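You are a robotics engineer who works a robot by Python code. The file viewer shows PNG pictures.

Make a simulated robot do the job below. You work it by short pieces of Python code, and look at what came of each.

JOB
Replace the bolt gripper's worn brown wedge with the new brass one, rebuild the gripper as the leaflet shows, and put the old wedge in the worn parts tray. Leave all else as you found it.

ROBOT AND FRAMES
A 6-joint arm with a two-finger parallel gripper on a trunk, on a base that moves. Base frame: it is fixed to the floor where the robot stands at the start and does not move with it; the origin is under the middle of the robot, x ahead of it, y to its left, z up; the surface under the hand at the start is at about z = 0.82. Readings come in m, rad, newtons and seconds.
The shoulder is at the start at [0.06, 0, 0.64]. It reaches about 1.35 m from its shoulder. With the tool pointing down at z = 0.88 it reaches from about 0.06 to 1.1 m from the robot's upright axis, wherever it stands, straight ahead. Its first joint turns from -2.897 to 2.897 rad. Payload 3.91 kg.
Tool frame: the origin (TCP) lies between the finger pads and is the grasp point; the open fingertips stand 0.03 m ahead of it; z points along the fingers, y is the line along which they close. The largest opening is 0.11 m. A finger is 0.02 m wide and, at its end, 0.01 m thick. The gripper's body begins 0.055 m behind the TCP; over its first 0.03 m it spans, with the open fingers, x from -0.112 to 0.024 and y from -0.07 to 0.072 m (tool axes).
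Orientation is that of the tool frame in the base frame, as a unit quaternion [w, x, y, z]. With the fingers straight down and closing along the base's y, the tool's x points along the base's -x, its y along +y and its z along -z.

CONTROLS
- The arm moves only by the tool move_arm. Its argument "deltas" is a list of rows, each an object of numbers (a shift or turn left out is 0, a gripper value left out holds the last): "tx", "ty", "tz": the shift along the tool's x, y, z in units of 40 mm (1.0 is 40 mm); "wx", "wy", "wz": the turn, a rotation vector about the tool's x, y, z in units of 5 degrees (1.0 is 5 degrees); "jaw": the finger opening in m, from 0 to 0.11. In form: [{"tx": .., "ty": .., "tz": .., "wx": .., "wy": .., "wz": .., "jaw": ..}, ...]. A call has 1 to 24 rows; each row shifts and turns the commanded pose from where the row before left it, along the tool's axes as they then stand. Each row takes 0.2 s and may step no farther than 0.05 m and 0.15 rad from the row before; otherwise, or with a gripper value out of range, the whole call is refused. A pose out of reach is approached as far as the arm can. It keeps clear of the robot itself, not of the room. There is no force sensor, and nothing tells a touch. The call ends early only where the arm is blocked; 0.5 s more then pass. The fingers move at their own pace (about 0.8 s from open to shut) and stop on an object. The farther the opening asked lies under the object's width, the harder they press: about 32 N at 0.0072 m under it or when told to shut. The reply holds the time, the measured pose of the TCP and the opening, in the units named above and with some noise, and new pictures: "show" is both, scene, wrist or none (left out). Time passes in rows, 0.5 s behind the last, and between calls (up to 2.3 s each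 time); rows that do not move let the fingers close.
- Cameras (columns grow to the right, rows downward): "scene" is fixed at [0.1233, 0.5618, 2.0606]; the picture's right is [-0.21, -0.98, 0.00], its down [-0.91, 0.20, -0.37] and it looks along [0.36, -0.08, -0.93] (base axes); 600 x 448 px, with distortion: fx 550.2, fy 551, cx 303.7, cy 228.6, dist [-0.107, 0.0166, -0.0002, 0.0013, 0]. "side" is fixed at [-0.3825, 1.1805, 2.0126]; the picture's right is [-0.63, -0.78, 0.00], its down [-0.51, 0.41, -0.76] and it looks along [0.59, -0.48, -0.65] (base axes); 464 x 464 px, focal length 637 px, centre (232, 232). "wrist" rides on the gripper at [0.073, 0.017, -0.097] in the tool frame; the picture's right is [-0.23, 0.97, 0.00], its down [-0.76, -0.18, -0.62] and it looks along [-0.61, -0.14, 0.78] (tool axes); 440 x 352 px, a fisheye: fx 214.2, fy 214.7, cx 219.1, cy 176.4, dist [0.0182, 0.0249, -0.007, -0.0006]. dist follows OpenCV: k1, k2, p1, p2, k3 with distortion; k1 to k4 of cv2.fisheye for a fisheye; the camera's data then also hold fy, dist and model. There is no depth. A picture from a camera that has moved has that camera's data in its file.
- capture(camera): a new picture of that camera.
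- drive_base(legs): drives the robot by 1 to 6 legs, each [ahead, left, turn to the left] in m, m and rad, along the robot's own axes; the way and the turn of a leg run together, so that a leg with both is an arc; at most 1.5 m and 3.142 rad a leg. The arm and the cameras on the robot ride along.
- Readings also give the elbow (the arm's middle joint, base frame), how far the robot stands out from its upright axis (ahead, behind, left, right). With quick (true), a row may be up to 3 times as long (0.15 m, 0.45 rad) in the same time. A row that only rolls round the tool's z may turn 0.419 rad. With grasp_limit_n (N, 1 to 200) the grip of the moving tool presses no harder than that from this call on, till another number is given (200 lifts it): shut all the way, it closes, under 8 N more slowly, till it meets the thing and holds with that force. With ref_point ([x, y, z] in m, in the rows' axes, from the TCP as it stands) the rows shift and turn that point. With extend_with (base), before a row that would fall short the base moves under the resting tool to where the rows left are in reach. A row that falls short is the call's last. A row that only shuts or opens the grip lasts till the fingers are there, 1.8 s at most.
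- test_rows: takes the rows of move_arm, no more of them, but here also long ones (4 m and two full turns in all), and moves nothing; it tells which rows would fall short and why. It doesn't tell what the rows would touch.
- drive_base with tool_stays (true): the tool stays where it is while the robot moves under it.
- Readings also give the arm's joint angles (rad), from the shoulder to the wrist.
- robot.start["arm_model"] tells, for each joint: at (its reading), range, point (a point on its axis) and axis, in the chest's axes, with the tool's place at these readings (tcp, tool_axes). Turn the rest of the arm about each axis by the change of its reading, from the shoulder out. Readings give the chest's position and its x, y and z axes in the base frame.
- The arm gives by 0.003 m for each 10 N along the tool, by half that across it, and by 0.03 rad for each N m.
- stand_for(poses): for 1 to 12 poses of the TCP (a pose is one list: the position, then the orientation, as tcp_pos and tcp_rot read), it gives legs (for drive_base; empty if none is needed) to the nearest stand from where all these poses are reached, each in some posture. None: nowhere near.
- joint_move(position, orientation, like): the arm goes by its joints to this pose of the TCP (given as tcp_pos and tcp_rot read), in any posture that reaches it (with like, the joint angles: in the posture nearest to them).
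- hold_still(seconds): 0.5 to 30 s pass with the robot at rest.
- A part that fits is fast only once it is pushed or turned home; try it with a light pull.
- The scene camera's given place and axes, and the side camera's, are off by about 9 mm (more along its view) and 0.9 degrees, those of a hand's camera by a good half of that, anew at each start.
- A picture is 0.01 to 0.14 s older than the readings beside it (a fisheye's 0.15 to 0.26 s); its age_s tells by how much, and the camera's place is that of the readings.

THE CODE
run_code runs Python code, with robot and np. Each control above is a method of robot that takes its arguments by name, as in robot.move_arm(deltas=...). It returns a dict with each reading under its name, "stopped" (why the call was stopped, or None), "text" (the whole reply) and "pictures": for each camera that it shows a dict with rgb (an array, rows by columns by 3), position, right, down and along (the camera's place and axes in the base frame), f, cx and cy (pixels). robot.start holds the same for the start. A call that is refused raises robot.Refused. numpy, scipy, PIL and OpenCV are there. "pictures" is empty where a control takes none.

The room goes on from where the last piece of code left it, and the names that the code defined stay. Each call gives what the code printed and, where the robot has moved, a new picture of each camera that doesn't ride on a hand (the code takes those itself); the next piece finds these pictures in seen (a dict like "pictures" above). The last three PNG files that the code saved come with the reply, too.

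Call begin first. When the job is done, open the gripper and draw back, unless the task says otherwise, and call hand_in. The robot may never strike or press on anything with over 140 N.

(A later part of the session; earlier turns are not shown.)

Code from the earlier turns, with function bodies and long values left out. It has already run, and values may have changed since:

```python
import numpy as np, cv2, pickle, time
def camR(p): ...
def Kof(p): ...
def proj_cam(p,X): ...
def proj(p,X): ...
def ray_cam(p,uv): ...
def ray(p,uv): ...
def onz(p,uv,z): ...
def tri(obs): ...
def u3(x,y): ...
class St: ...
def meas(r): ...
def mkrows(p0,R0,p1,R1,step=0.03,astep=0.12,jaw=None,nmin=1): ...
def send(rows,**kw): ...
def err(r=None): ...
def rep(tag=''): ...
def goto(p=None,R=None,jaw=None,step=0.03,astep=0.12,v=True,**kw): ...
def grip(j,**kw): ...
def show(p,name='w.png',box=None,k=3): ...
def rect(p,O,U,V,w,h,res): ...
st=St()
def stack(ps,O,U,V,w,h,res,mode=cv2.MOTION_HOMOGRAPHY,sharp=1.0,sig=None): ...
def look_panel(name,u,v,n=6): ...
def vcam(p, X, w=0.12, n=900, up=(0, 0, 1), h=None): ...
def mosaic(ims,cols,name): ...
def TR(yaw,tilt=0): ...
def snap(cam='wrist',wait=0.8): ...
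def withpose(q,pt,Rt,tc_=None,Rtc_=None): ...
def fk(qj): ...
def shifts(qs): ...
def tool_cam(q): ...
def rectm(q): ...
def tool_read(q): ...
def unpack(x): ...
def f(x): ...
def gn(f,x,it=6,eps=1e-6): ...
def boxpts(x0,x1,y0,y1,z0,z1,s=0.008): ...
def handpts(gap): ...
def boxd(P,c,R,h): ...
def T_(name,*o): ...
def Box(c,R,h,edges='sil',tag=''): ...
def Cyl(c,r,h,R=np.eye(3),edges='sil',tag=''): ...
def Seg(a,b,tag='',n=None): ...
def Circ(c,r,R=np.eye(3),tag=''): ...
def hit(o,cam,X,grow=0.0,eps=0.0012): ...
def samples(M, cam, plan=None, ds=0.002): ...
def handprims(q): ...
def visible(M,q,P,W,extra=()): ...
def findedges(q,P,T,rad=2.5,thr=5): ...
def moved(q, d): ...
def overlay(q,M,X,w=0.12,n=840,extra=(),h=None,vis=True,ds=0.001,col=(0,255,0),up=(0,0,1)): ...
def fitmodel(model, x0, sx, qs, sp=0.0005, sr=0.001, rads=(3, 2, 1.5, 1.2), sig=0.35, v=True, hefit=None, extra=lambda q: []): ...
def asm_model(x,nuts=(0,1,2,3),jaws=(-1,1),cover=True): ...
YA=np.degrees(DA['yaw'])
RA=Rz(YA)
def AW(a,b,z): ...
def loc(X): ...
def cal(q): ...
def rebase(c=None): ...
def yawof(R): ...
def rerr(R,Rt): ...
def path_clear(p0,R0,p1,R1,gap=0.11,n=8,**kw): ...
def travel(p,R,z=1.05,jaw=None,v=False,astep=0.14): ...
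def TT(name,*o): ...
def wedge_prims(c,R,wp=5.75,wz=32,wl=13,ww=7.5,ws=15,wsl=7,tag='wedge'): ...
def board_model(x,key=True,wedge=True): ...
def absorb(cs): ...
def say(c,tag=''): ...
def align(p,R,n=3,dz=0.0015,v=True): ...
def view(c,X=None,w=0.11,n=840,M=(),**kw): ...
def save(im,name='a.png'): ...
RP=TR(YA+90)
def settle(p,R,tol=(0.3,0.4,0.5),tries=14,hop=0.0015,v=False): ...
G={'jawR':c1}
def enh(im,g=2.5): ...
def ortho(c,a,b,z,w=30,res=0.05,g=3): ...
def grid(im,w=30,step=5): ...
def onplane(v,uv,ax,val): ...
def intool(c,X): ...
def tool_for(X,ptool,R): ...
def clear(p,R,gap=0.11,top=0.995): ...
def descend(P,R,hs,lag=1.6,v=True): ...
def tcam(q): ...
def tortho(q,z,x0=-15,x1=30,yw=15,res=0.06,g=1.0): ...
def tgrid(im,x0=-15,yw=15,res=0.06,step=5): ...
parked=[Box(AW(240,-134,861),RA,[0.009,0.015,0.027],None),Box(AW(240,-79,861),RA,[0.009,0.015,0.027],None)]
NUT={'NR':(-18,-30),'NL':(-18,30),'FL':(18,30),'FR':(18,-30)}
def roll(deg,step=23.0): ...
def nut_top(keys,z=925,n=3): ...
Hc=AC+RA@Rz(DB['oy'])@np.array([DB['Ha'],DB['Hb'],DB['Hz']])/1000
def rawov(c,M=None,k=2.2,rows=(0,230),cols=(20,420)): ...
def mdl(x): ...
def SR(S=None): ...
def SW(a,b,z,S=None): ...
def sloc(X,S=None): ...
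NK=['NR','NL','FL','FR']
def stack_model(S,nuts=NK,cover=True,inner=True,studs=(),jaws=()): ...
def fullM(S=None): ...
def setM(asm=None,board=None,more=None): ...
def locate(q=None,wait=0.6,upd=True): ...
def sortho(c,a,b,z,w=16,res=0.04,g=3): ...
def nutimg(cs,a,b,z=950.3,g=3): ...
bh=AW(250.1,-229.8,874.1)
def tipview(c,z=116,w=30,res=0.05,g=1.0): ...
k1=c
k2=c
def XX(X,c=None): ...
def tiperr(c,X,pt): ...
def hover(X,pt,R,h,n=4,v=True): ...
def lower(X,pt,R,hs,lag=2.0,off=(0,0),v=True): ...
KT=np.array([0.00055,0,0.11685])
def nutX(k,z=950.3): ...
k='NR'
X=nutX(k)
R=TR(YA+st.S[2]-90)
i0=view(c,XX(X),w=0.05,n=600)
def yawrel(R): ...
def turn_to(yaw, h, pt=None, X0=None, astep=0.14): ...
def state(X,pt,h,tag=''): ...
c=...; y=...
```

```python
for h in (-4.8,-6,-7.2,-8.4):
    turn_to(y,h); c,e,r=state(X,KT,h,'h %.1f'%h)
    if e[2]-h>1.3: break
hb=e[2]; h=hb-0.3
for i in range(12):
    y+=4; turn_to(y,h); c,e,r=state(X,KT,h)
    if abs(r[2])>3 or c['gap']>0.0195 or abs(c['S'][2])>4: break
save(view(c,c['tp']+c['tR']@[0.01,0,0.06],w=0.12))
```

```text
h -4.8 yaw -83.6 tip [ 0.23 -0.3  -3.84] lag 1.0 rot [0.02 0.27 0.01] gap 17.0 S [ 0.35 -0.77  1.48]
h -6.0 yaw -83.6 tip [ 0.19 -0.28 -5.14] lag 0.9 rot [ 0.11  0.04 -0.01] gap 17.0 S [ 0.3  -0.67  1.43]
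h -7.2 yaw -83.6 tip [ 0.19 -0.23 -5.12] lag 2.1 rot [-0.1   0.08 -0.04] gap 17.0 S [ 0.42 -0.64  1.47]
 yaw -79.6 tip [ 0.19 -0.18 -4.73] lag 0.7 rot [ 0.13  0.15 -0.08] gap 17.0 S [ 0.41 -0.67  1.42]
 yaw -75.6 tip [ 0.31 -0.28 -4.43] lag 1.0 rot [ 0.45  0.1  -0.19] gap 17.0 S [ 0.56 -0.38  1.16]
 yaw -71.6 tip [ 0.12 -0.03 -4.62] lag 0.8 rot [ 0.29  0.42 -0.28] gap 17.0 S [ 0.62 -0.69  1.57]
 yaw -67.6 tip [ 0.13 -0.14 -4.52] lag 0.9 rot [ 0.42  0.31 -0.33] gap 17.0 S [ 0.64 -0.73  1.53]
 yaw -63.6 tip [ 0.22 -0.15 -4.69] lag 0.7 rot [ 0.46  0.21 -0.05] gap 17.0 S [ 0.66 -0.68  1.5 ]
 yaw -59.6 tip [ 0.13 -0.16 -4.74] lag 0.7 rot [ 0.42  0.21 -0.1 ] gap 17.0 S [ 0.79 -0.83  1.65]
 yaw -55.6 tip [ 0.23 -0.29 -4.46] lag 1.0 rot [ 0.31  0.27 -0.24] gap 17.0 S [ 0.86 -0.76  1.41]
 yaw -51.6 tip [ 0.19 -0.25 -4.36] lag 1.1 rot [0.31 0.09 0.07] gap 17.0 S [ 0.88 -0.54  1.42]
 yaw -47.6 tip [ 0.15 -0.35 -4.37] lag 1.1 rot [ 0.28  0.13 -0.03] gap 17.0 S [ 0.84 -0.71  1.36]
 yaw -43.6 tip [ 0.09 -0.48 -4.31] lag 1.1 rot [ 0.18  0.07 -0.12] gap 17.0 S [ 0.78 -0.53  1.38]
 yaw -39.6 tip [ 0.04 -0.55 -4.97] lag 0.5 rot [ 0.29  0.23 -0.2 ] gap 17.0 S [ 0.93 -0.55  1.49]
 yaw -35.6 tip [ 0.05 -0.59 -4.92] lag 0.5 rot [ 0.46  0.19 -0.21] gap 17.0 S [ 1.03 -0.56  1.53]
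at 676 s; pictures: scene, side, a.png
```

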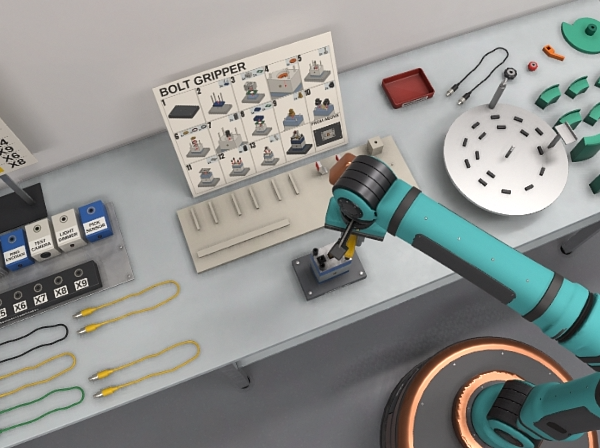

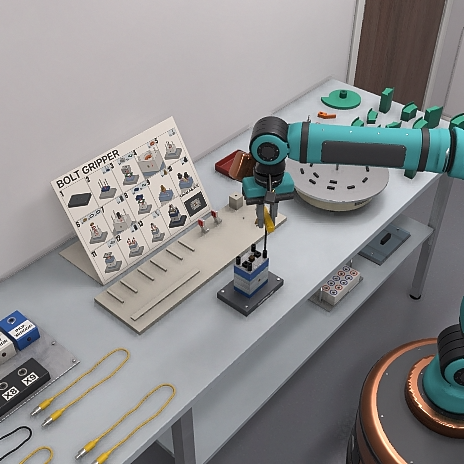

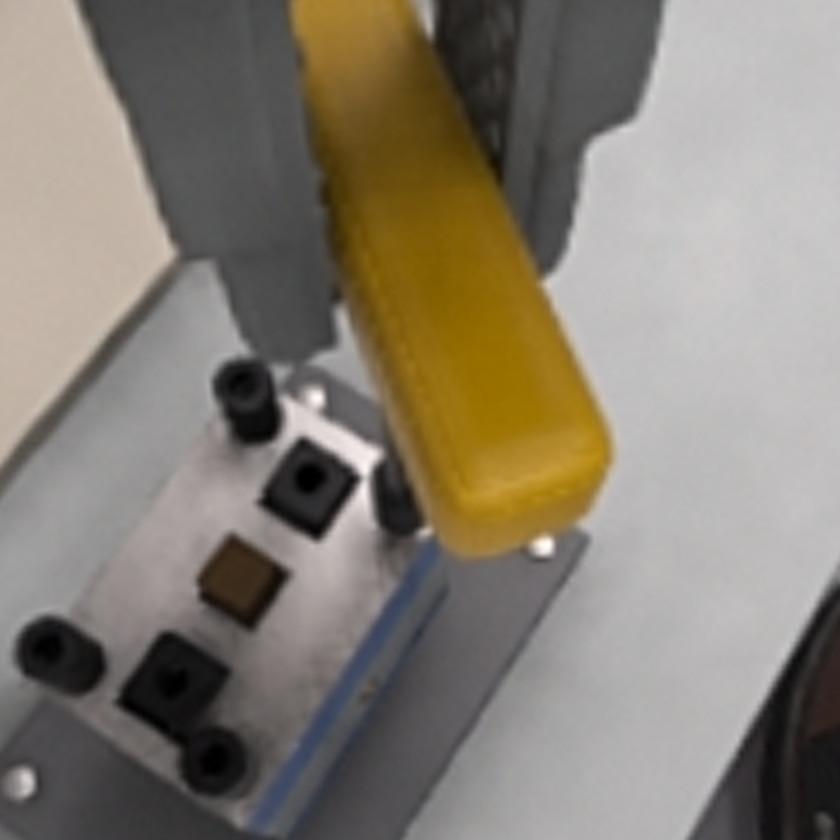

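```python
h=-4.2
while y<176:
    y=min(y+30,176.4); turn_to(y,h); c,e,r=state(X,KT,h)
    if abs(r[2])>3 or c['gap']>0.0195 or abs(c['S'][2])>4: break
for h in (-5,-6):
    turn_to(y,h); c,e,r=state(X,KT,h,'h %.1f'%h)
    if e[2]-h>1.3: break
save(view(c,c['tp']+c['tR']@[0.01,0,0.06],w=0.12))
```

```text
yaw -5.6 tip [ 0.28 -0.93 -4.98] lag -0.8 rot [ 0.45 -0.35  0.08] gap 17.0 S [ 0.68 -0.5   1.69]
 yaw 24.4 tip [ 0.71 -0.73 -4.35] lag -0.1 rot [ 0.8  -0.25 -0.25] gap 17.0 S [ 0.47 -0.35  1.65]
 yaw 54.4 tip [ 0.81 -0.62 -3.7 ] lag 0.5 rot [ 0.92  0.08 -0.04] gap 17.0 S [ 0.61 -0.71  1.95]
 yaw 84.4 tip [ 0.69 -0.31 -2.77] lag 1.4 rot [ 0.66  0.16 -0.19] gap 17.0 S [ 0.32 -0.8   1.64]
 yaw 114.4 tip [ 0.37 -1.21 -2.75] lag 1.4 rot [0.61 0.2  0.07] gap 17.0 S [ 0.25 -0.85  1.53]
 yaw 144.4 tip [ 0.79 -1.19 -2.34] lag 1.9 rot [ 0.43  0.3  -0.2 ] gap 17.0 S [ 0.27 -0.59  1.57]
 yaw 174.4 tip [ 1.41 -0.76 -2.25] lag 1.9 rot [0.43 0.22 0.06] gap 17.0 S [ 0.05 -0.21  1.39]
 yaw 176.4 tip [ 1.49 -0.8  -2.2 ] lag 2.0 rot [0.3  0.01 0.19] gap 17.0 S [0.06 0.03 1.3 ]
h -5.0 yaw 176.4 tip [ 1.46 -0.82 -2.24] lag 2.8 rot [0.28 0.   0.2 ] gap 17.0 S [0.08 0.09 1.31]
at 692 s; pictures: scene, side, a.png
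```

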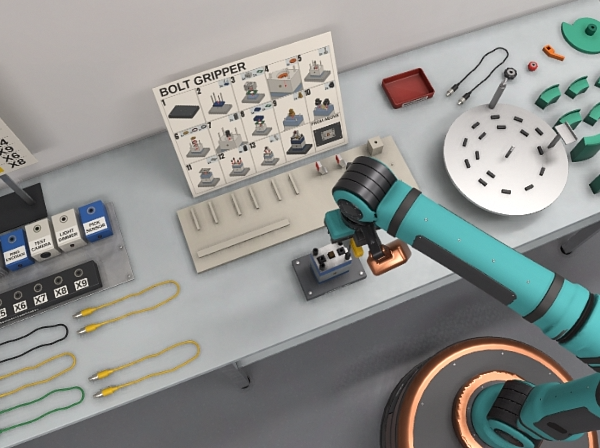

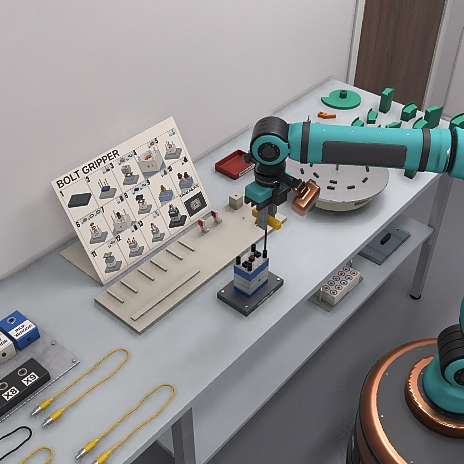

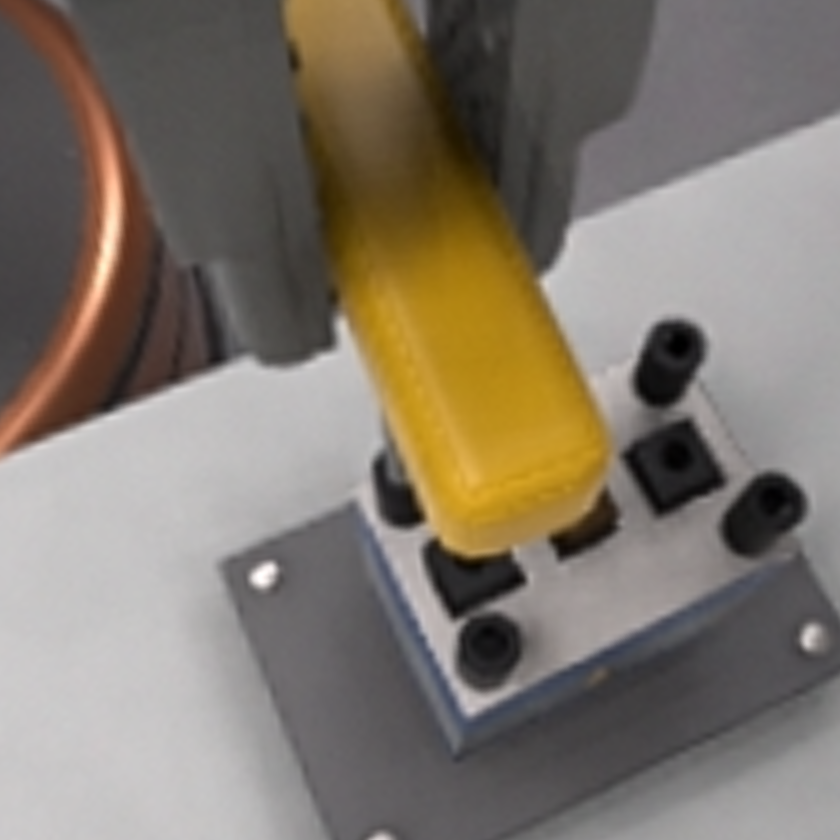

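```python
st.nh={k:0. for k in NK}
_sm=stack_model
def stack_model(S,nuts=NK,**kw):
    M=_sm(S,nuts=nuts,**kw); ks=[k for k in NK if k in nuts]
    for o,k in zip([o for o in M if o.get('tag')=='nut'],ks): o['c']=o['c']+[0,0,st.nh[k]/1000]
    return M
st.nh['NR']=2.9; setM()
for h in (0,3,8,25):
    turn_to(y,h); c,e,r=state(X,KT,h,'h %.1f'%h)
def nutfit(cs,keys=NK):
    old=dict(st.nh)
    def m(x):
        for k,v in zip(keys,x[3:]): st.nh[k]=v
        return fullM(x[:3])
    f=fitmodel(m,np.r_[st.S,[old[k] for k in keys]],np.r_[.3,.3,1,[2.]*len(keys)],[cal(st.pics[c['id']]) for c in cs],v=False,extra=st.extra,rads=(3,2,1.5,1.2))
    st.nh=old; return f['x'].round(2),f['sx'].round(2)
goto(AW(40,-10,1095),R=TR(YA+150),v=False); c1_=locate()
goto(AW(-30,-70,1095),R=TR(YA+60),v=False); c2_=locate()
print(nutfit([c,c1_,c2_]))
mosaic([tipview(k1),tipview(c1_),view(c2_,AW(0,0,940),w=0.1,n=600,M=st.M,extra=handprims(c2_)+st.extra(c2_),ds=.002)],3,'a.png')
```

```text
h 0.0 yaw 176.4 tip [ 1.32 -3.41  2.2 ] lag 2.2 rot [-0.23  0.15  0.21] gap 17.0 S [0.36 0.04 1.4 ]
h 3.0 yaw 176.4 tip [ 1.12 -2.84  4.62] lag 1.6 rot [-0.2   0.22  0.18] gap 17.0 S [ 0.54 -0.17  1.46]
h 8.0 yaw 176.4 tip [ 0.8  -2.28  9.31] lag 1.3 rot [-0.25  0.25  0.15] gap 17.0 S [ 0.65 -0.19  1.44]
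h 25.0 yaw 176.4 tip [ 0.33 -2.9  26.17] lag 1.2 rot [-0.16  0.27  0.11] gap 17.0 S [ 0.35 -0.19  1.49]
(array([ 0.25, -0.47,  1.42,  1.08,  0.38,  0.73,  0.55]), array([0.1 , 0.1 , 0.09, 0.48, 0.49, 0.6 , 0.73]))
at 703 s; pictures: scene, side, a.png
```

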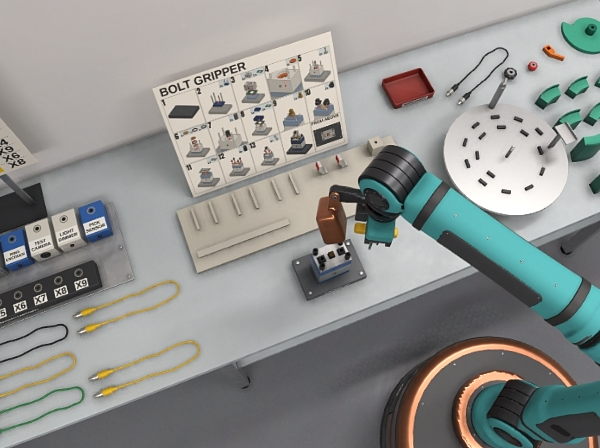

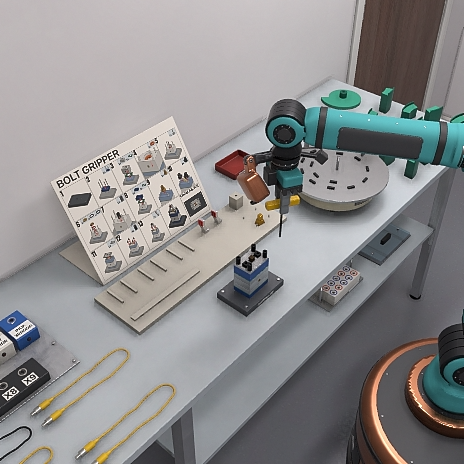

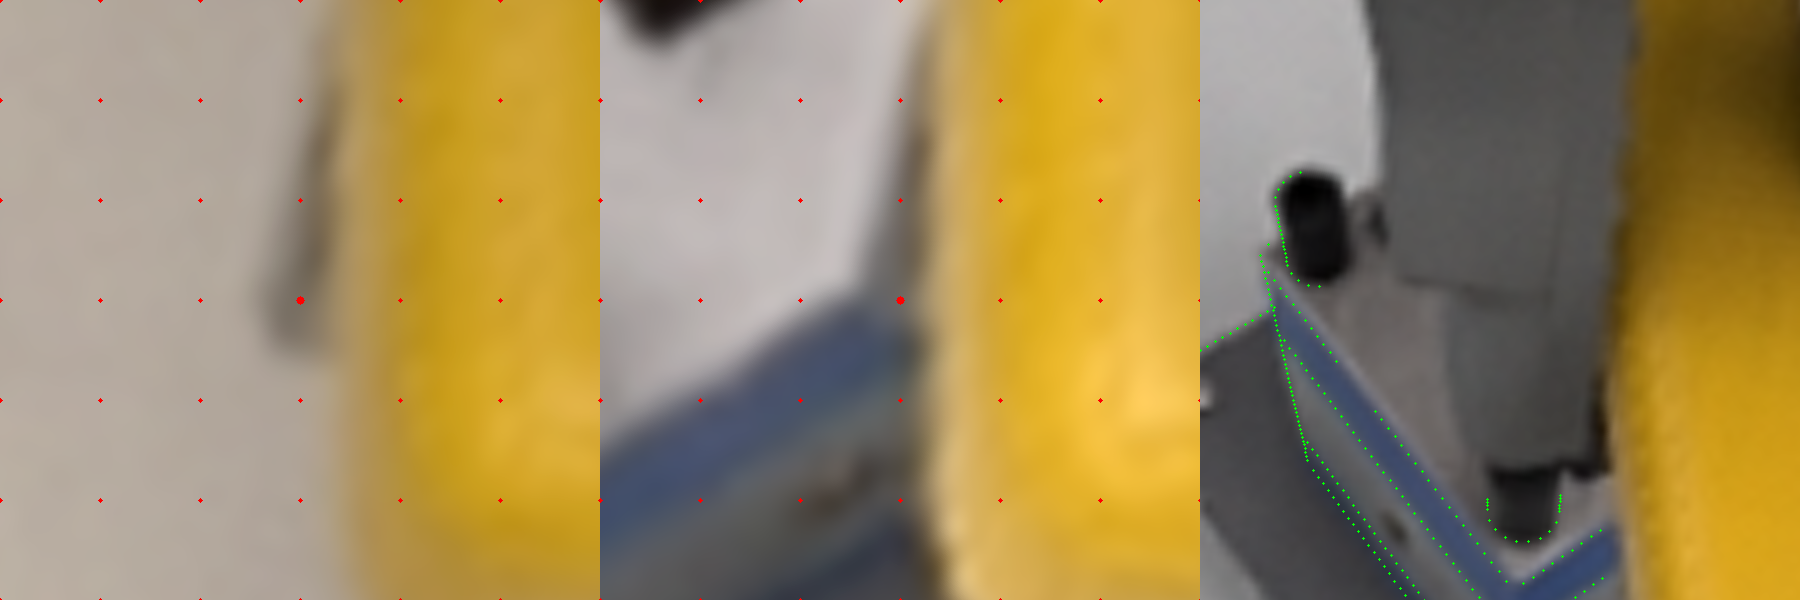

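```python
st.nh['NR']=0.7; setM()
goto(AW(0,0,1090),TR(YA-120),v=False) if False else None
travel(AW(0,0,1090),TR(YA-120),z=1.09); c=locate(); absorb([c]); goto(AW(0,0,1090),TR(YA-120),v=False)
RT=[]
for d in [0]+[60]*5+[-60]*5+[300,-300,150,150,-150,-150]:
    if d: send(roll(d))
    c=locate(); e=(c['tp']-st.p)@RA*1000; r=RA.T@rerr(c['tR'],st.R); RT.append((yawrel(st.R),*e,*r)); print(d,np.round(RT[-1],2),c['fit'][2])
```

```text
0 [-120.     -1.03    0.19   -0.17   -0.      0.17   -0.3 ] [ 0.43 -0.62  0.49]
60 [-60.    -1.52  -0.13   0.1   -0.09   0.16  -0.42] [ 1.47 -0.69  0.97]
60 [ 0.   -1.75 -0.31 -0.79 -0.14  0.01 -0.39] [ 0.63 -0.74  0.43]
60 [60.   -2.71 -0.51 -0.61 -0.01 -0.08 -0.32] [ 0.35 -0.14 -0.42]
60 [120.    -2.09  -1.19  -0.48  -0.12  -0.11  -0.2 ] [ 0.22 -0.89 -0.16]
60 [180.    -1.47  -1.19  -0.24  -0.13   0.07  -0.24] [ 0.51 -1.15  0.44]
-60 [120.    -1.65  -1.11   0.33   0.     0.25   0.17] [-0.06 -0.58  1.3 ]
-60 [60.   -1.72 -0.11 -0.87 -0.23  0.16  0.05] [0.48 0.32 1.15]
-60 [ 0.   -1.54  0.16 -0.89 -0.25  0.12  0.13] [ 0.31  0.01 -0.33]
-60 [-60.    -1.82   0.85  -1.04  -0.11   0.04   0.12] [1.22 0.75 0.36]
-60 [-120.     -1.25    0.39   -1.19   -0.27    0.17   -0.29] [ 0.48 -0.85  0.46]
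300 [180.    -0.95   0.5    0.41  -0.13  -0.18  -0.56] [ 0.9  -0.19  0.11]
-300 [-120.     -0.95   -0.19   -0.84   -0.22   -0.09   -0.07] [ 0.27 -0.02  0.98]
150 [30.   -3.01 -0.38  0.29  0.04 -0.09 -0.55] [-0.18  0.44  0.97]
150 [180.    -1.07   0.    -1.69  -0.2   -0.2   -0.1 ] [0.25 0.05 0.69]
-150 [30.   -1.64 -0.32 -1.6  -0.11  0.09 -0.15] [-0.18 -0.22  0.04]
-150 [-120.     -0.78    0.31   -0.64   -0.09   -0.1     0.11] [ 1.15 -0.07  0.5 ]
at 747 s; pictures: scene, side
```

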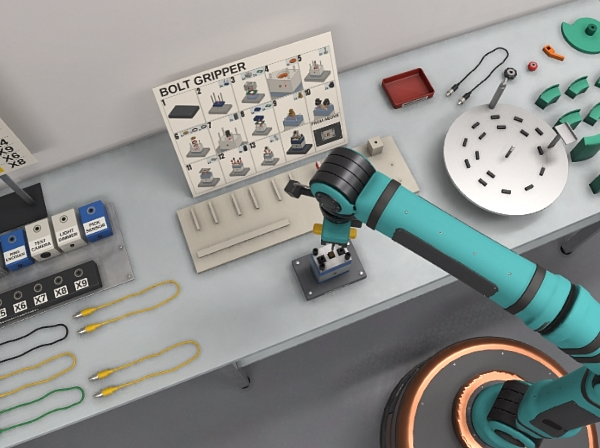

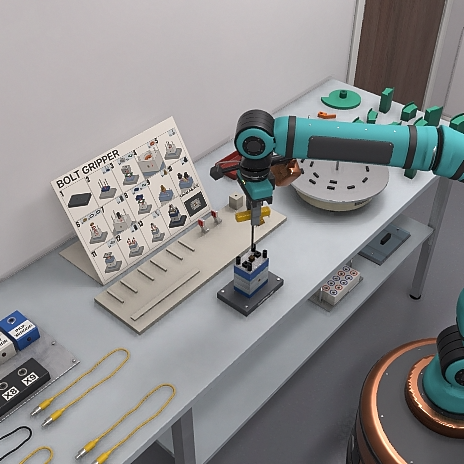

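```python
def key_in(k,yaw,sgn=1,depth=4.4):
    X=nutX(k,950.3+st.nh[k]); R=TR(YA+yaw)
    travel(tool_for(XX(X),KT,R)+[0,0,0.012],R,z=1.085)
    c=hover(X,KT,R,3,4)
    c,ok=lower(X,KT,R,[0.5,-1.5,-3.3],lag=1.9,v=False); e=tiperr(c,X,KT); print('entry',e.round(2)); y=yaw
    for i in range(14):
        if e[2]<-2.3: break
        y+=5*sgn; turn_to(y,-3.3); c,e,r=state(X,KT,-3.3,'seek')
        if e[2]>-0.3 and i>=1: break
    if e[2]>-2.3: turn_to(y,6); raise RuntimeError('key did not enter')
    turn_to(y,-depth); c,e,r=state(X,KT,-depth,'seated'); return X,y
def key_loosen(k,total=180):
    X,y=key_in(k,st.S[2]-88); y0=y; h=-4.4
    while y<y0+total-1:
        y+=6 if y<y0+35 else 30; turn_to(y,h); c,e,r=state(X,KT,h)
        if abs(r[2])>2 or c['gap']>0.0195 or abs(c['S'][2])>4 or e[2]>-2: raise RuntimeError('check')
    st.nh[k]+=0.5; setM()
    for h in (0,4,18): turn_to(y,h)
    state(X,KT,18,'out')
key_loosen('FL')
```

```text
hover mean [-0.45  0.24 -0.26] sd [0.25 0.36 0.27] rot [-0.    0.18 -0.11] 854 [0.18 0.23 0.22] S [0.45 0.02 1.74]
entry [-0.08  0.96 -3.67]
seated yaw -86.6 tip [ 0.03  1.1  -4.01] lag 0.4 rot [ 0.1  -0.11 -0.09] gap 17.0 S [0.44 0.04 1.28]
 yaw -80.6 tip [-0.2   1.24 -4.78] lag -0.4 rot [ 0.34 -0.21 -0.39] gap 17.0 S [0.35 0.02 0.86]
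 yaw -74.6 tip [-0.29  1.18 -4.57] lag -0.2 rot [ 0.25 -0.09 -0.32] gap 17.0 S [0.62 0.01 1.13]
 yaw -68.6 tip [-0.15  1.01 -4.76] lag -0.4 rot [ 0.38 -0.22 -0.26] gap 17.0 S [ 0.58 -0.11  1.51]
 yaw -62.6 tip [-0.33  1.24 -5.  ] lag -0.6 rot [ 0.32  0.02 -0.21] gap 17.0 S [ 0.42 -0.04  1.4 ]
 yaw -56.6 tip [-0.48  1.19 -4.8 ] lag -0.4 rot [ 0.34 -0.24 -0.35] gap 17.0 S [ 0.48 -0.12  1.35]
 yaw -50.6 tip [-0.71  1.17 -4.56] lag -0.2 rot [ 0.2   0.23 -0.23] gap 17.0 S [ 0.62 -0.23  1.23]
 yaw -20.6 tip [-1.08  0.57 -4.67] lag -0.3 rot [-0.08  0.3  -0.31] gap 17.0 S [ 0.77 -0.57  1.42]
 yaw 9.4 tip [-1.16 -0.02 -5.05] lag -0.6 rot [-0.04  0.26 -0.12] gap 17.0 S [ 0.93 -0.61  0.99]
 yaw 39.4 tip [-0.66 -0.73 -4.83] lag -0.4 rot [ 0.06  0.26 -0.11] gap 17.0 S [ 0.53 -0.4   1.2 ]
 yaw 69.4 tip [ 0.06 -1.03 -4.91] lag -0.5 rot [-0.14  0.05 -0.27] gap 17.0 S [ 0.29 -0.1   1.25]
 yaw 99.4 tip [ 0.49 -0.85 -4.67] lag -0.3 rot [-0.16 -0.31 -0.3 ] gap 17.0 S [ 0.3  -0.35  1.09]
out yaw 99.4 tip [ 0.18 -1.19 17.28] lag -0.7 rot [-0.05 -0.19 -0.3 ] gap 17.0 S [ 0.25 -0.29  0.9 ]
at 781 s; pictures: scene, side
```

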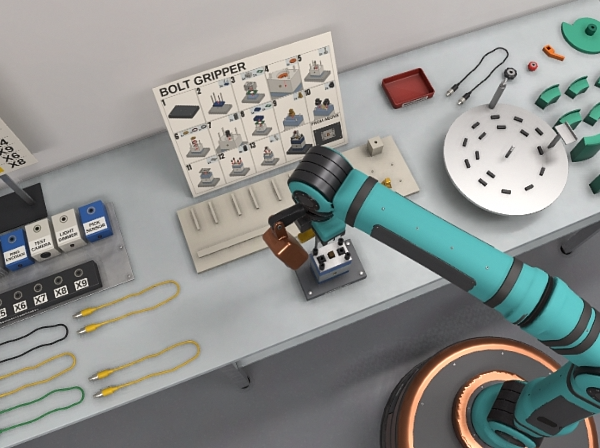

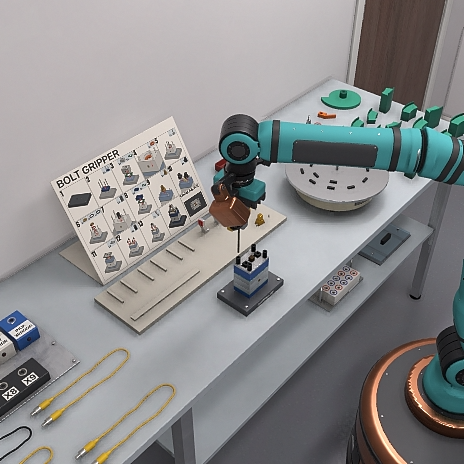

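```python
KT=np.array([-0.0005,0,0.11685])
key_loosen('NL',195)
key_loosen('FR',195)
```

```text
hover mean [ 0.14 -0.05 -0.19] sd [0.57 0.37 0.36] rot [-0.33 -0.13  0.16] 1033 [0.17 0.24 0.23] S [ 0.7  -0.34  0.94]
entry [-0.35 -0.03 -2.98]
seated yaw -87.1 tip [-0.32 -0.08 -3.87] lag 0.5 rot [-0.23  0.05  0.15] gap 17.0 S [ 0.8  -0.25  0.98]
 yaw -81.1 tip [-0.34  0.11 -4.4 ] lag -0.0 rot [-0.09 -0.36  0.26] gap 17.0 S [ 1.   -0.19  1.28]
 yaw -75.1 tip [-0.27  0.02 -4.42] lag -0.0 rot [-0.09 -0.24  0.06] gap 17.0 S [ 1.04 -0.2   1.44]
 yaw -69.1 tip [-0.39  0.34 -4.24] lag 0.2 rot [-0.18 -0.17  0.01] gap 17.0 S [ 1.12 -0.21  1.45]
 yaw -63.1 tip [-0.26 -0.17 -4.53] lag -0.1 rot [ 0.13 -0.17  0.04] gap 17.0 S [ 0.97 -0.29  1.54]
 yaw -57.1 tip [-0.16 -0.26 -4.77] lag -0.4 rot [-0.19 -0.08 -0.02] gap 17.0 S [ 0.91 -0.15  1.49]
 yaw -51.1 tip [-0.11 -0.35 -4.38] lag 0.0 rot [ 0.04 -0.3   0.04] gap 17.0 S [ 0.87 -0.32  1.42]
 yaw -21.1 tip [ 0.08 -0.59 -4.57] lag -0.2 rot [ 0.15 -0.41  0.04] gap 17.0 S [ 0.8  -0.36  1.45]
 yaw 8.9 tip [ 0.36 -0.43 -4.55] lag -0.1 rot [ 0.26 -0.59  0.09] gap 17.0 S [ 0.59 -0.66  1.67]
 yaw 38.9 tip [ 0.74 -0.31 -4.27] lag 0.1 rot [ 0.27 -0.46  0.14] gap 17.0 S [ 0.33 -0.44  1.83]
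 yaw 68.9 tip [ 1.02 -0.01 -4.28] lag 0.1 rot [ 0.42 -0.57  0.06] gap 17.0 S [ 0.21 -0.31  1.96]
 yaw 98.9 tip [ 0.77 -0.03 -4.23] lag 0.2 rot [ 0.21 -0.35  0.16] gap 17.0 S [ 0.18 -0.27  1.45]
 yaw 128.9 tip [ 0.73  0.22 -4.01] lag 0.4 rot [ 0.34 -0.36  0.23] gap 17.0 S [-0.12 -0.43  1.45]
out yaw 128.9 tip [ 1.76 -2.2  17.2 ] lag -0.8 rot [-0.23 -0.54  0.13] gap 17.0 S [-0.28 -0.16  0.79]
hover mean [ 0.25 -0.45  0.48] sd [0.34 0.43 0.06] rot [-0.23 -0.04  0.41] 1086 [0.17 0.18 0.17] S [-0.2  -0.68  1.06]
entry [-1.6  -0.82  0.63]
seek yaw -82.2 tip [-1.76 -0.69  0.13] lag 3.4 rot [-0.36 -0.09  0.11] gap 17.0 S [-0.03 -0.44  1.21]
seek yaw -77.2 tip [-1.77 -0.39  0.32] lag 3.6 rot [-0.31 -0.12  0.11] gap 17.0 S [-0.08 -0.71  1.26]
Traceback (most recent call last):
  File "code59", line 4, in <module>
    key_loosen('FR',195)
    ~~~~~~~~~~^^^^^^^^^^
  File "code58", line 14, in key_loosen
    X,y=key_in(k,st.S[2]-88); y0=y; h=-4.4
        ~~~~~~^^^^^^^^^^^^^^
  File "code58", line 11, in key_in
    if e[2]>-2.3: turn_to(y,6); raise RuntimeError('key did not enter')
                                ^^^^^^^^^^^^^^^^^^^^^^^^^^^^^^^^^^^^^^^
RuntimeError: key did not enter
at 838 s; pictures: scene, side
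```

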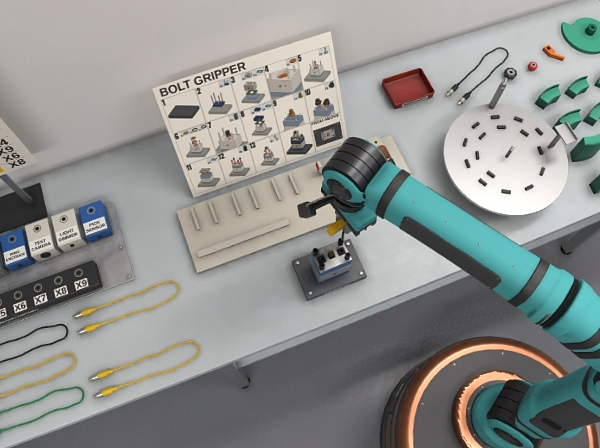

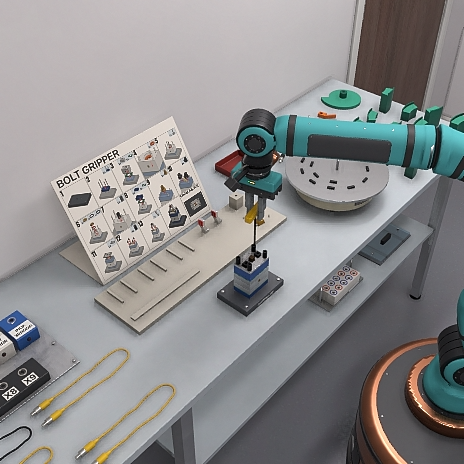

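```python
def land(X,pt,R,h,tol=0.45,tries=12,gain=0.5,v=True):
    # land h mm above the seat until the held point is within tol sideways
    for i in range(tries):
        P=tool_for(st.X0,pt,R)+[0,0,h/1000]
        rows=mkrows(st.p,st.R,P+[0,0,0.0015],R,step=0.005)+mkrows(P+[0,0,0.0015],R,P,R) if (i or np.linalg.norm(P-st.p)<0.0012) else mkrows(st.p,st.R,P,R,step=0.003)
        send(rows); c=locate(); e=tiperr(c,X,pt)-[0,0,h]
        if np.hypot(*e[:2])<tol: break
        st.p=st.p+RA@(e*[gain,gain,0.3])/1000
    if v: print('land(%d)'%(i+1),e.round(2))
    return c,e
def key_in(k,yaw,sgn=1,depth=4.4):
    X=nutX(k,950.3+st.nh[k]); R=TR(YA+yaw)
    if np.linalg.norm((st.p-XX(X))[:2])>0.006 or abs(yawrel(st.R)-yaw)>30: travel(tool_for(XX(X),KT,R)+[0,0,0.012],R,z=1.085)
    c=hover(X,KT,R,3,2); y=yaw
    for attempt in range(4):
        land(X,KT,st.R,1.3)
        c,ok=lower(X,KT,st.R,[-1.5],v=False); e=tiperr(c,X,KT); print('entry',e.round(2))
        if e[2]>-0.35: turn_to(y,3); continue
        turn_to(y,-3.3); c,e,r=state(X,KT,-3.3,'push')
        for i in range(14):
            if e[2]<-2.3 or e[2]>-0.3: break
            y+=5*sgn; turn_to(y,-3.3); c,e,r=state(X,KT,-3.3,'seek')
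        if e[2]<-2.3: break
        turn_to(y,3)
    else: raise RuntimeError('key did not enter')
    turn_to(y,-depth); c,e,r=state(X,KT,-depth,'seated'); return X,y
key_loosen('FR',195)
```

```text
hover mean [-0.67 -0.61 -0.31] sd [0.01 0.15 0.15] rot [-0.22  0.03  0.13] 1078 [0.17 0.18 0.17] S [-0.2  -0.68  1.08]
land(5) [-0.06  0.23 -0.34]
entry [-0.22  0.37 -1.75]
push yaw -86.7 tip [-0.17  0.41 -3.34] lag -0.0 rot [-0.23  0.3   0.1 ] gap 17.0 S [ 0.04 -0.59  1.27]
seated yaw -86.7 tip [-0.2   0.38 -4.86] lag -0.5 rot [-0.23  0.38  0.11] gap 17.0 S [-0.05 -0.53  1.29]
 yaw -80.7 tip [-0.08  0.44 -4.83] lag -0.4 rot [-0.41 -0.01  0.03] gap 17.0 S [ 0.12 -0.35  1.15]
 yaw -74.7 tip [-0.29  0.47 -4.7 ] lag -0.3 rot [-0.23  0.22  0.01] gap 17.0 S [ 0.18 -0.55  2.18]
 yaw -68.7 tip [-0.21  0.39 -4.89] lag -0.5 rot [ 0.05 -0.18  0.05] gap 17.0 S [ 0.36 -0.54  1.61]
 yaw -62.7 tip [-0.25  0.28 -4.64] lag -0.2 rot [ 0.04 -0.1  -0.01] gap 17.0 S [ 0.38 -0.25  1.69]
 yaw -56.7 tip [-0.27  0.35 -4.39] lag 0.0 rot [ 0.   -0.03 -0.12] gap 17.0 S [ 0.28 -0.18  1.79]
 yaw -50.7 tip [-0.21  0.3  -4.3 ] lag 0.1 rot [-0.02  0.03 -0.1 ] gap 17.0 S [ 0.37 -0.03  1.51]
 yaw -20.7 tip [-0.37 -0.13 -4.37] lag 0.0 rot [ 0.1  -0.31 -0.15] gap 17.0 S [-0.03 -0.04  1.44]
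 yaw 9.3 tip [-0.01 -0.34 -4.91] lag -0.5 rot [ 0.2  -0.42 -0.12] gap 17.0 S [0.26 0.07 1.37]
 yaw 39.3 tip [ 0.05 -0.48 -4.41] lag -0.0 rot [ 0.23 -0.18  0.12] gap 17.0 S [0.08 0.11 1.38]
 yaw 69.3 tip [ 0.28 -0.4  -4.56] lag -0.2 rot [-0.1  -0.35 -0.07] gap 17.0 S [-0.18 -0.64  1.41]
 yaw 99.3 tip [ 0.52 -0.66 -4.31] lag 0.1 rot [-0.19  0.17 -0.05] gap 17.0 S [-0.33 -0.65  2.01]
 yaw 129.3 tip [ 0.66 -0.27 -4.02] lag 0.4 rot [-0.19 -0.24  0.09] gap 17.0 S [-0.22 -0.98  1.39]
out yaw 129.3 tip [ 3.67 -0.41 18.27] lag 0.3 rot [-0.45 -0.31  0.12] gap 17.0 S [-0.21 -1.25  1.37]
at 873 s; pictures: scene, side
```

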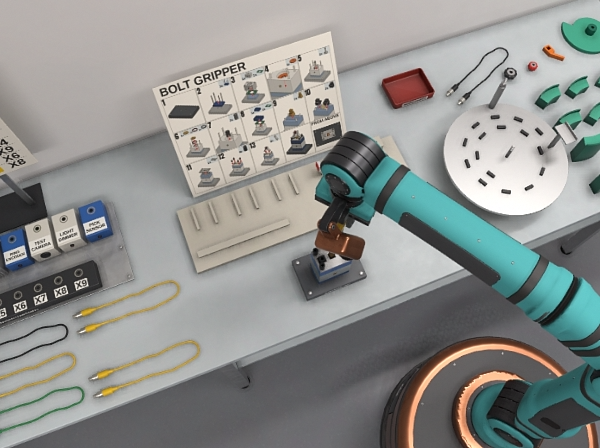

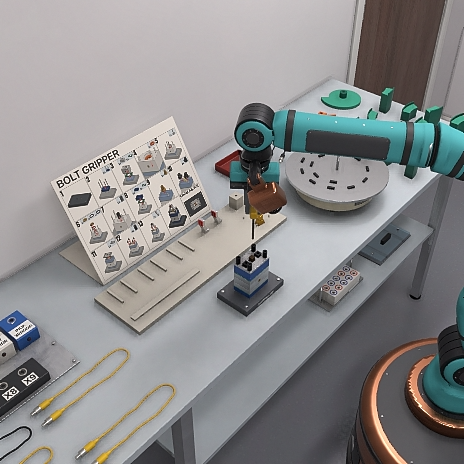

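```python
KT=np.array([-0.0009,0.0003,0.11685])
def key_back():
    travel(tool_for(bh,KT,RP)+[0,0,0.015],RP,z=1.10)
    c=hover(bh,KT,RP,4,2); land(bh,KT,RP,1.3)
    c,ok=lower(bh,KT,RP,[-1.5,-4,-10,-20,-30,-36,-38.5,-40,-41.2],lag=1.6); return c
c=key_back(); save(view(c,c['tp']+c['tR']@[0.01,0,0.06],w=0.12))
```

```text
hover mean [-0.81 -0.04 -0.2 ] sd [0.2  0.12 0.11] rot [-0.21  0.27  0.17] 358 [0.15 0.17 0.23] S [-0.21 -1.25  1.37]
land(1) [ 0.21 -0.1  -0.06]
h -1.5 tip [-0.28 -0.24 -1.64] lag -0.1 rot [-0.22  0.35  0.25] gap 17.0 S [-0.21 -1.25  1.37]
h -4 tip [-0.45 -0.12 -2.97] lag 1.0 rot [-0.2   0.28  0.22] gap 17.0 S [-0.21 -1.25  1.37]
h -10 tip [ 0.13 -0.04 -9.75] lag 0.3 rot [-0.12  0.26  0.24] gap 17.0 S [-0.21 -1.25  1.37]
h -20 tip [ -0.79   0.23 -19.19] lag 0.8 rot [-0.13  0.24  0.24] gap 17.0 S [-0.21 -1.25  1.37]
h -30 tip [ -0.75  -0.59 -30.32] lag -0.3 rot [-0.19  0.24  0.13] gap 17.0 S [-0.21 -1.25  1.37]
h -36 tip [ -0.56  -0.61 -35.55] lag 0.4 rot [0.02 0.28 0.24] gap 17.0 S [-0.21 -1.25  1.37]
h -38.5 tip [ -0.17  -0.53 -38.03] lag 0.5 rot [0.23 0.3  0.21] gap 17.0 S [-0.21 -1.25  1.37]
h -40 tip [ -0.07  -0.62 -39.37] lag 0.6 rot [0.08 0.32 0.18] gap 17.0 S [-0.21 -1.25  1.37]
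h -41.2 tip [ -0.17  -0.72 -39.99] lag 1.2 rot [-0.23  0.17  0.22] gap 17.0 S [-0.21 -1.25  1.37]
at 896 s; pictures: scene, side, a.png
```

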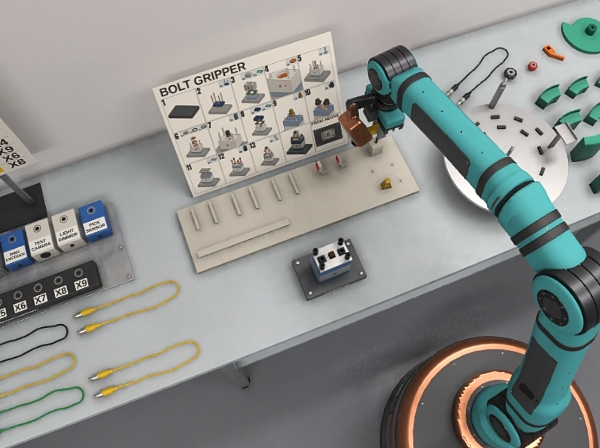

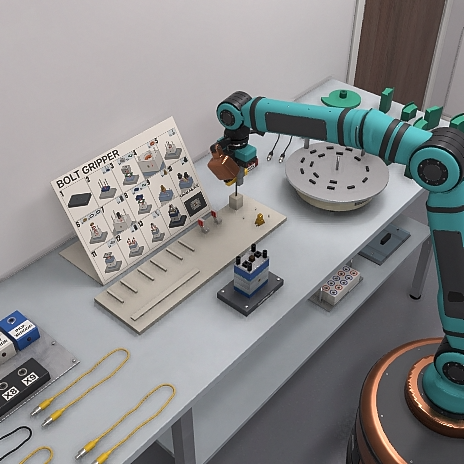

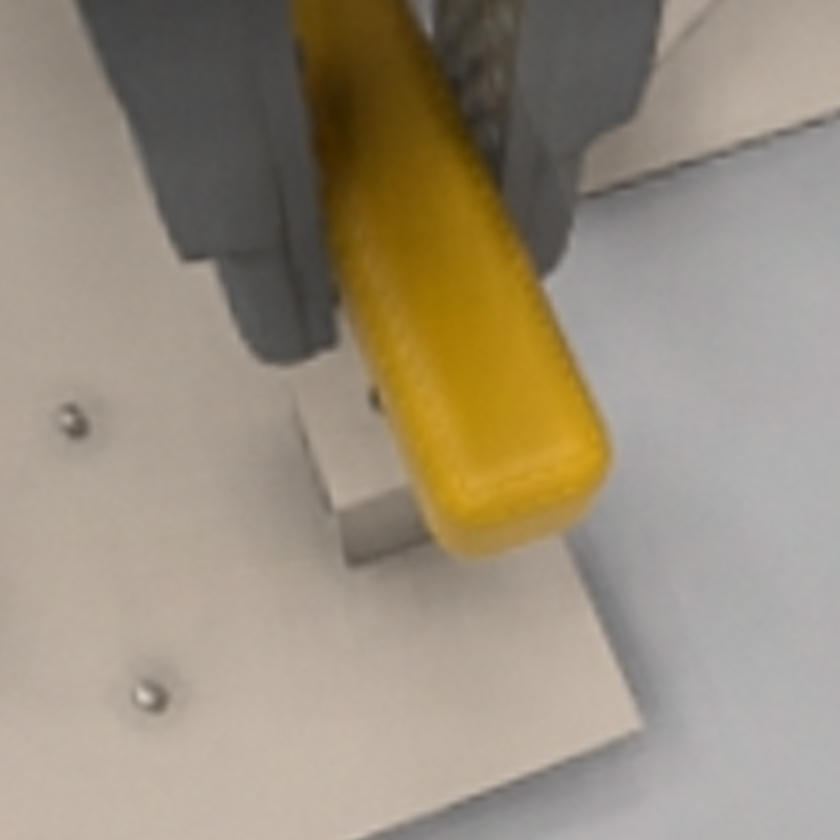

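```python
grip(0.04); st.extra=lambda c:[]
goto(st.p+[0,0,0.06],step=0.01); c=locate(); save(view(c,Hc,w=0.14),'b.png')
st.more=parked+[Box(Hc,RA,[0.012,0.045,0.012],None),Cyl(bh,0.004,0.06,edges=None)]; setM()
NT=nut_top(NUT,n=2)
print([c_['S'].round(2) for k in NT for c_ in NT[k]])
print(nutfit([c_ for k in NT for c_ in NT[k]]))
mosaic([grid(nutimg(NT[k],*NUT[k],z=950.3+st.nh[k]),16,4) for k in NUT],4,'a.png')
```

```text
grip cmd [0.7658 0.2254 0.9498] err mm [-1.77  1.71 -0.85] deg [-0.01  0.16 -0.19] gap 0.0402 t 897.1
 cmd [0.7658 0.2254 1.0097] err mm [-1.27 -0.59 -0.75] deg [-0.09  0.07 -0.19] gap 0.0402 t 899.0
[array([ 0.19, -0.66,  1.27]), array([ 0.21, -0.45,  1.29]), array([ 0.1 , -0.55,  1.17]), array([ 0.26, -0.47,  1.26]), array([ 0.18, -0.33,  1.31]), array([ 0.35, -0.29,  1.31]), array([ 0.36, -0.64,  1.61]), array([ 0.51, -0.76,  1.71])]
(array([ 0.35, -0.54,  1.36,  0.38,  1.38,  1.57,  1.29]), array([0.04, 0.05, 0.03, 0.14, 0.11, 0.11, 0.11]))
at 924 s; pictures: scene, side, b.png, a.png
```

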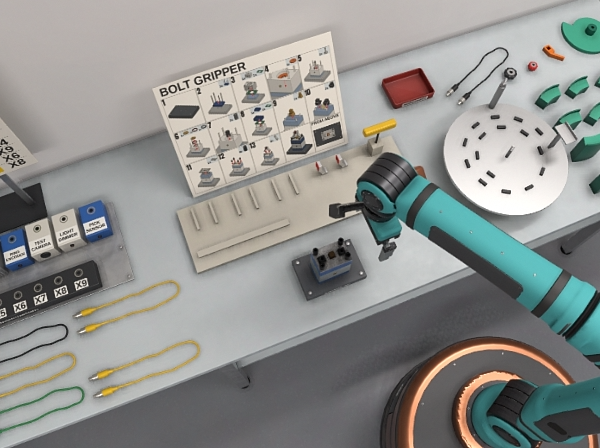

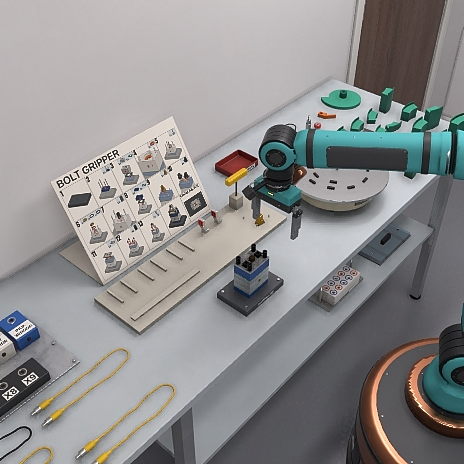

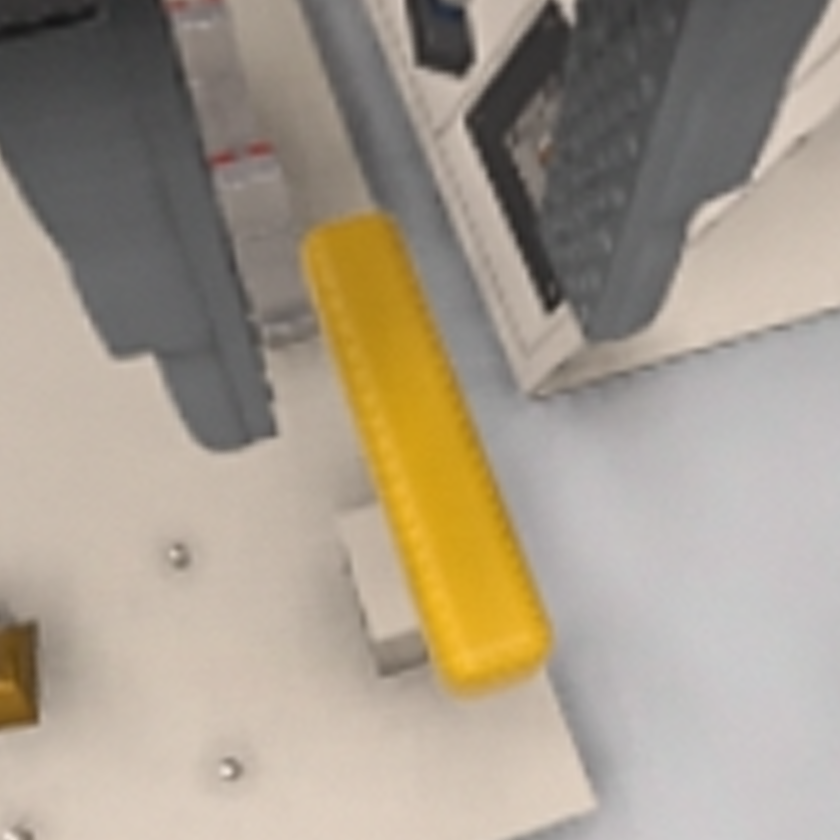

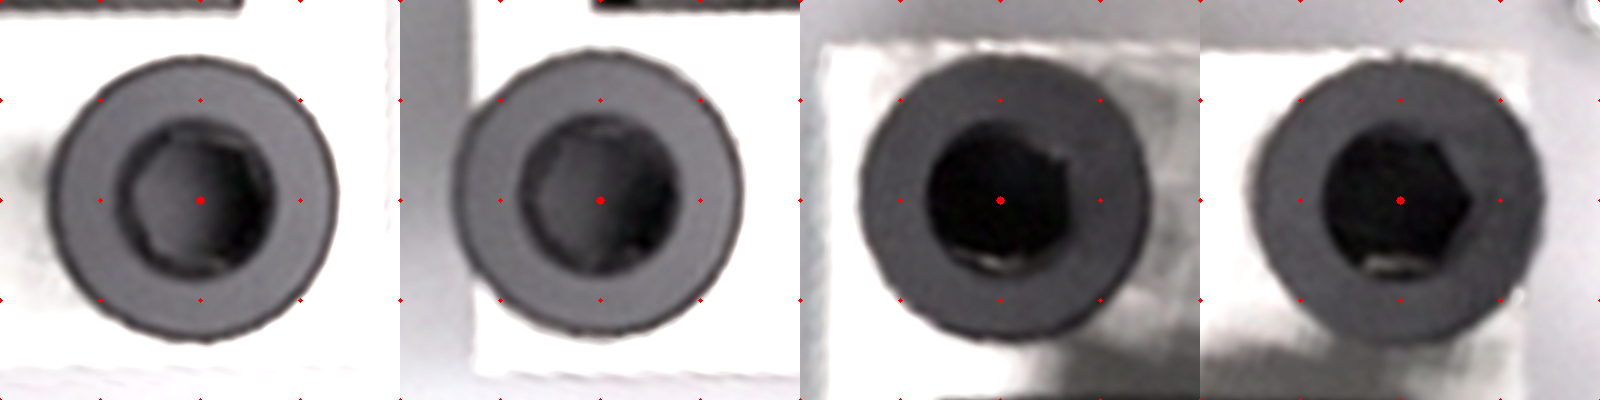

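```python
def locate(q=None,wait=0.6,upd=True,nut=None):
    q=q or cal(snap(wait=wait)); dist=np.linalg.norm(q['position']-AW(0,0,940)); free=np.linalg.norm((q['tp']-AW(0,0,0))[:2])<0.12
    rads=(5,3.5,2.5,1.5) if dist<0.13 else (3,2.2,1.5,1.2)
    if free and nut:
        def m(x): st.nh[nut]=x[3]; return fullM(x[:3])
        f=fitmodel(m,np.r_[st.S,st.nh[nut]],np.array([0.3,0.3,1.0,1.0]),[q],v=False,rads=rads,extra=st.extra); st.nh[nut]=f['x'][3]
    elif free: f=fitmodel(fullM,st.S,np.array([0.3,0.3,1.0]),[q],v=False,rads=rads,extra=st.extra)
    else: M=st.M; f=fitmodel(lambda x:M,np.zeros(0),np.zeros(0),[q],v=False,rads=rads,extra=st.extra)
    c=f['cams'][0]; c['fit']=(f['n'],round(float(f['mad']),2),np.round(f['d'][0,:3]*1000,2),np.round(f['sdd'][0,:3]*1000,2))
    c['S']=f['x'][:3] if free else st.S.copy()
    if free and upd: st.S=f['x'][:3]; st.M=fullM()
    st.c=c; return c
GT=np.array([0,0,0.025])   # point between the pads, 5 mm from the tips
def roll_to(yaw):
    d=yaw-yawrel(st.R)
    if abs(d)>0.01: send(roll(d))
def centre(k,z,yaw,tol=0.55,tries=8,nut=True):
    X=nutX(k,z-25); R=TR(YA+yaw); st.X0=XX(X)
    for i in range(tries):
        P=tool_for(st.X0,GT,R)
        if i: send(mkrows(st.p,st.R,P+[0,0,0.0012],R)+mkrows(P+[0,0,0.0012],R,P,R))
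        elif np.linalg.norm(P-st.p)>0.0003 or np.abs(rerr(st.R,R)).max()>0.1: goto(P,R,v=False,step=0.008)
        c=locate(nut=k if nut else None); e=tiperr(c,X,GT)
        if np.hypot(*e[:2])<tol and abs(e[2])<1.0: 
            st.p=st.p+RA@e*0.5/1000; break
        st.p=st.p+RA@(e*(0.6 if np.abs(e).max()<1.5 else 0.9))/1000
    return c,e,i+1
def stroke(k,z,sgn=1,force=12,pull=1.0,y0=-122,y1=178,v=True):
    a,b=(y0,y1) if sgn>0 else (y1,y0)
    roll_to(a); c,e,n=centre(k,z,a); h0=st.nh[k]
    send([{'jaw':0.0}],grasp_limit_n=force); g=st.last['finger_gap']
    send(([{'tz':-pull/40}] if pull else [])+roll(b-a))
    c=locate(); e2=tiperr(c,nutX(k,z-25),GT)
    if v: print(k,'start',e.round(2),n,'nut h %.2f'%h0,'gap %.1f %.1f'%(g*1000,c['gap']*1000),'end',e2.round(2),'rot',np.round(RA.T@rerr(c['tR'],st.R),2),'S',c['S'].round(2))
    return c,e2
def letgo(j=0.018): send([{'jaw':j}])
k='NR'; st.nh.update(NR=0.8,NL=0.7,FL=0.7,FR=0.7); setM()
travel(AW(*NUT[k],995),TR(YA-122),z=1.0,jaw=0.018); c=align(AW(*NUT[k],990),TR(YA-122),n=1)
for i in range(3):
    c,e=stroke(k,971); letgo()
roll_to(-122); c,e,n=centre(k,971,-122); print(st.nh)
save(view(c,w=0.07,M=st.M,extra=handprims(c),ds=0.002))
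```

```text
align [-0.79 -0.95 -0.4 ] tcp [-18.79 -30.95 989.6 ] cmd [-18. -30. 990.] rot [ 0.21 -0.17  0.32] yaw -121.68 gap 17.7 (821, 0.14)
NR start [ 0.51 -0.13  0.41] 8 nut h 0.81 gap 11.5 11.3 end [0.81 0.15 0.93] rot [0.21 0.2  0.06] S [ 0.79 -0.32  1.3 ]
NR start [ 0.   -0.21  0.96] 3 nut h 1.48 gap 11.3 11.2 end [0.29 0.14 1.19] rot [ 0.26  0.3  -0.05] S [ 0.4  -0.63  1.33]
NR start [-0.3  -0.06 -0.69] 2 nut h 1.84 gap 11.3 10.9 end [ 0.57 -0.06  0.69] rot [0.16 0.24 0.1 ] S [ 0.59 -0.54  1.22]
{'NR': np.float64(2.5291960783594387), 'NL': 0.7, 'FL': 0.7, 'FR': 0.7}
at 974 s; pictures: scene, side, a.png
```

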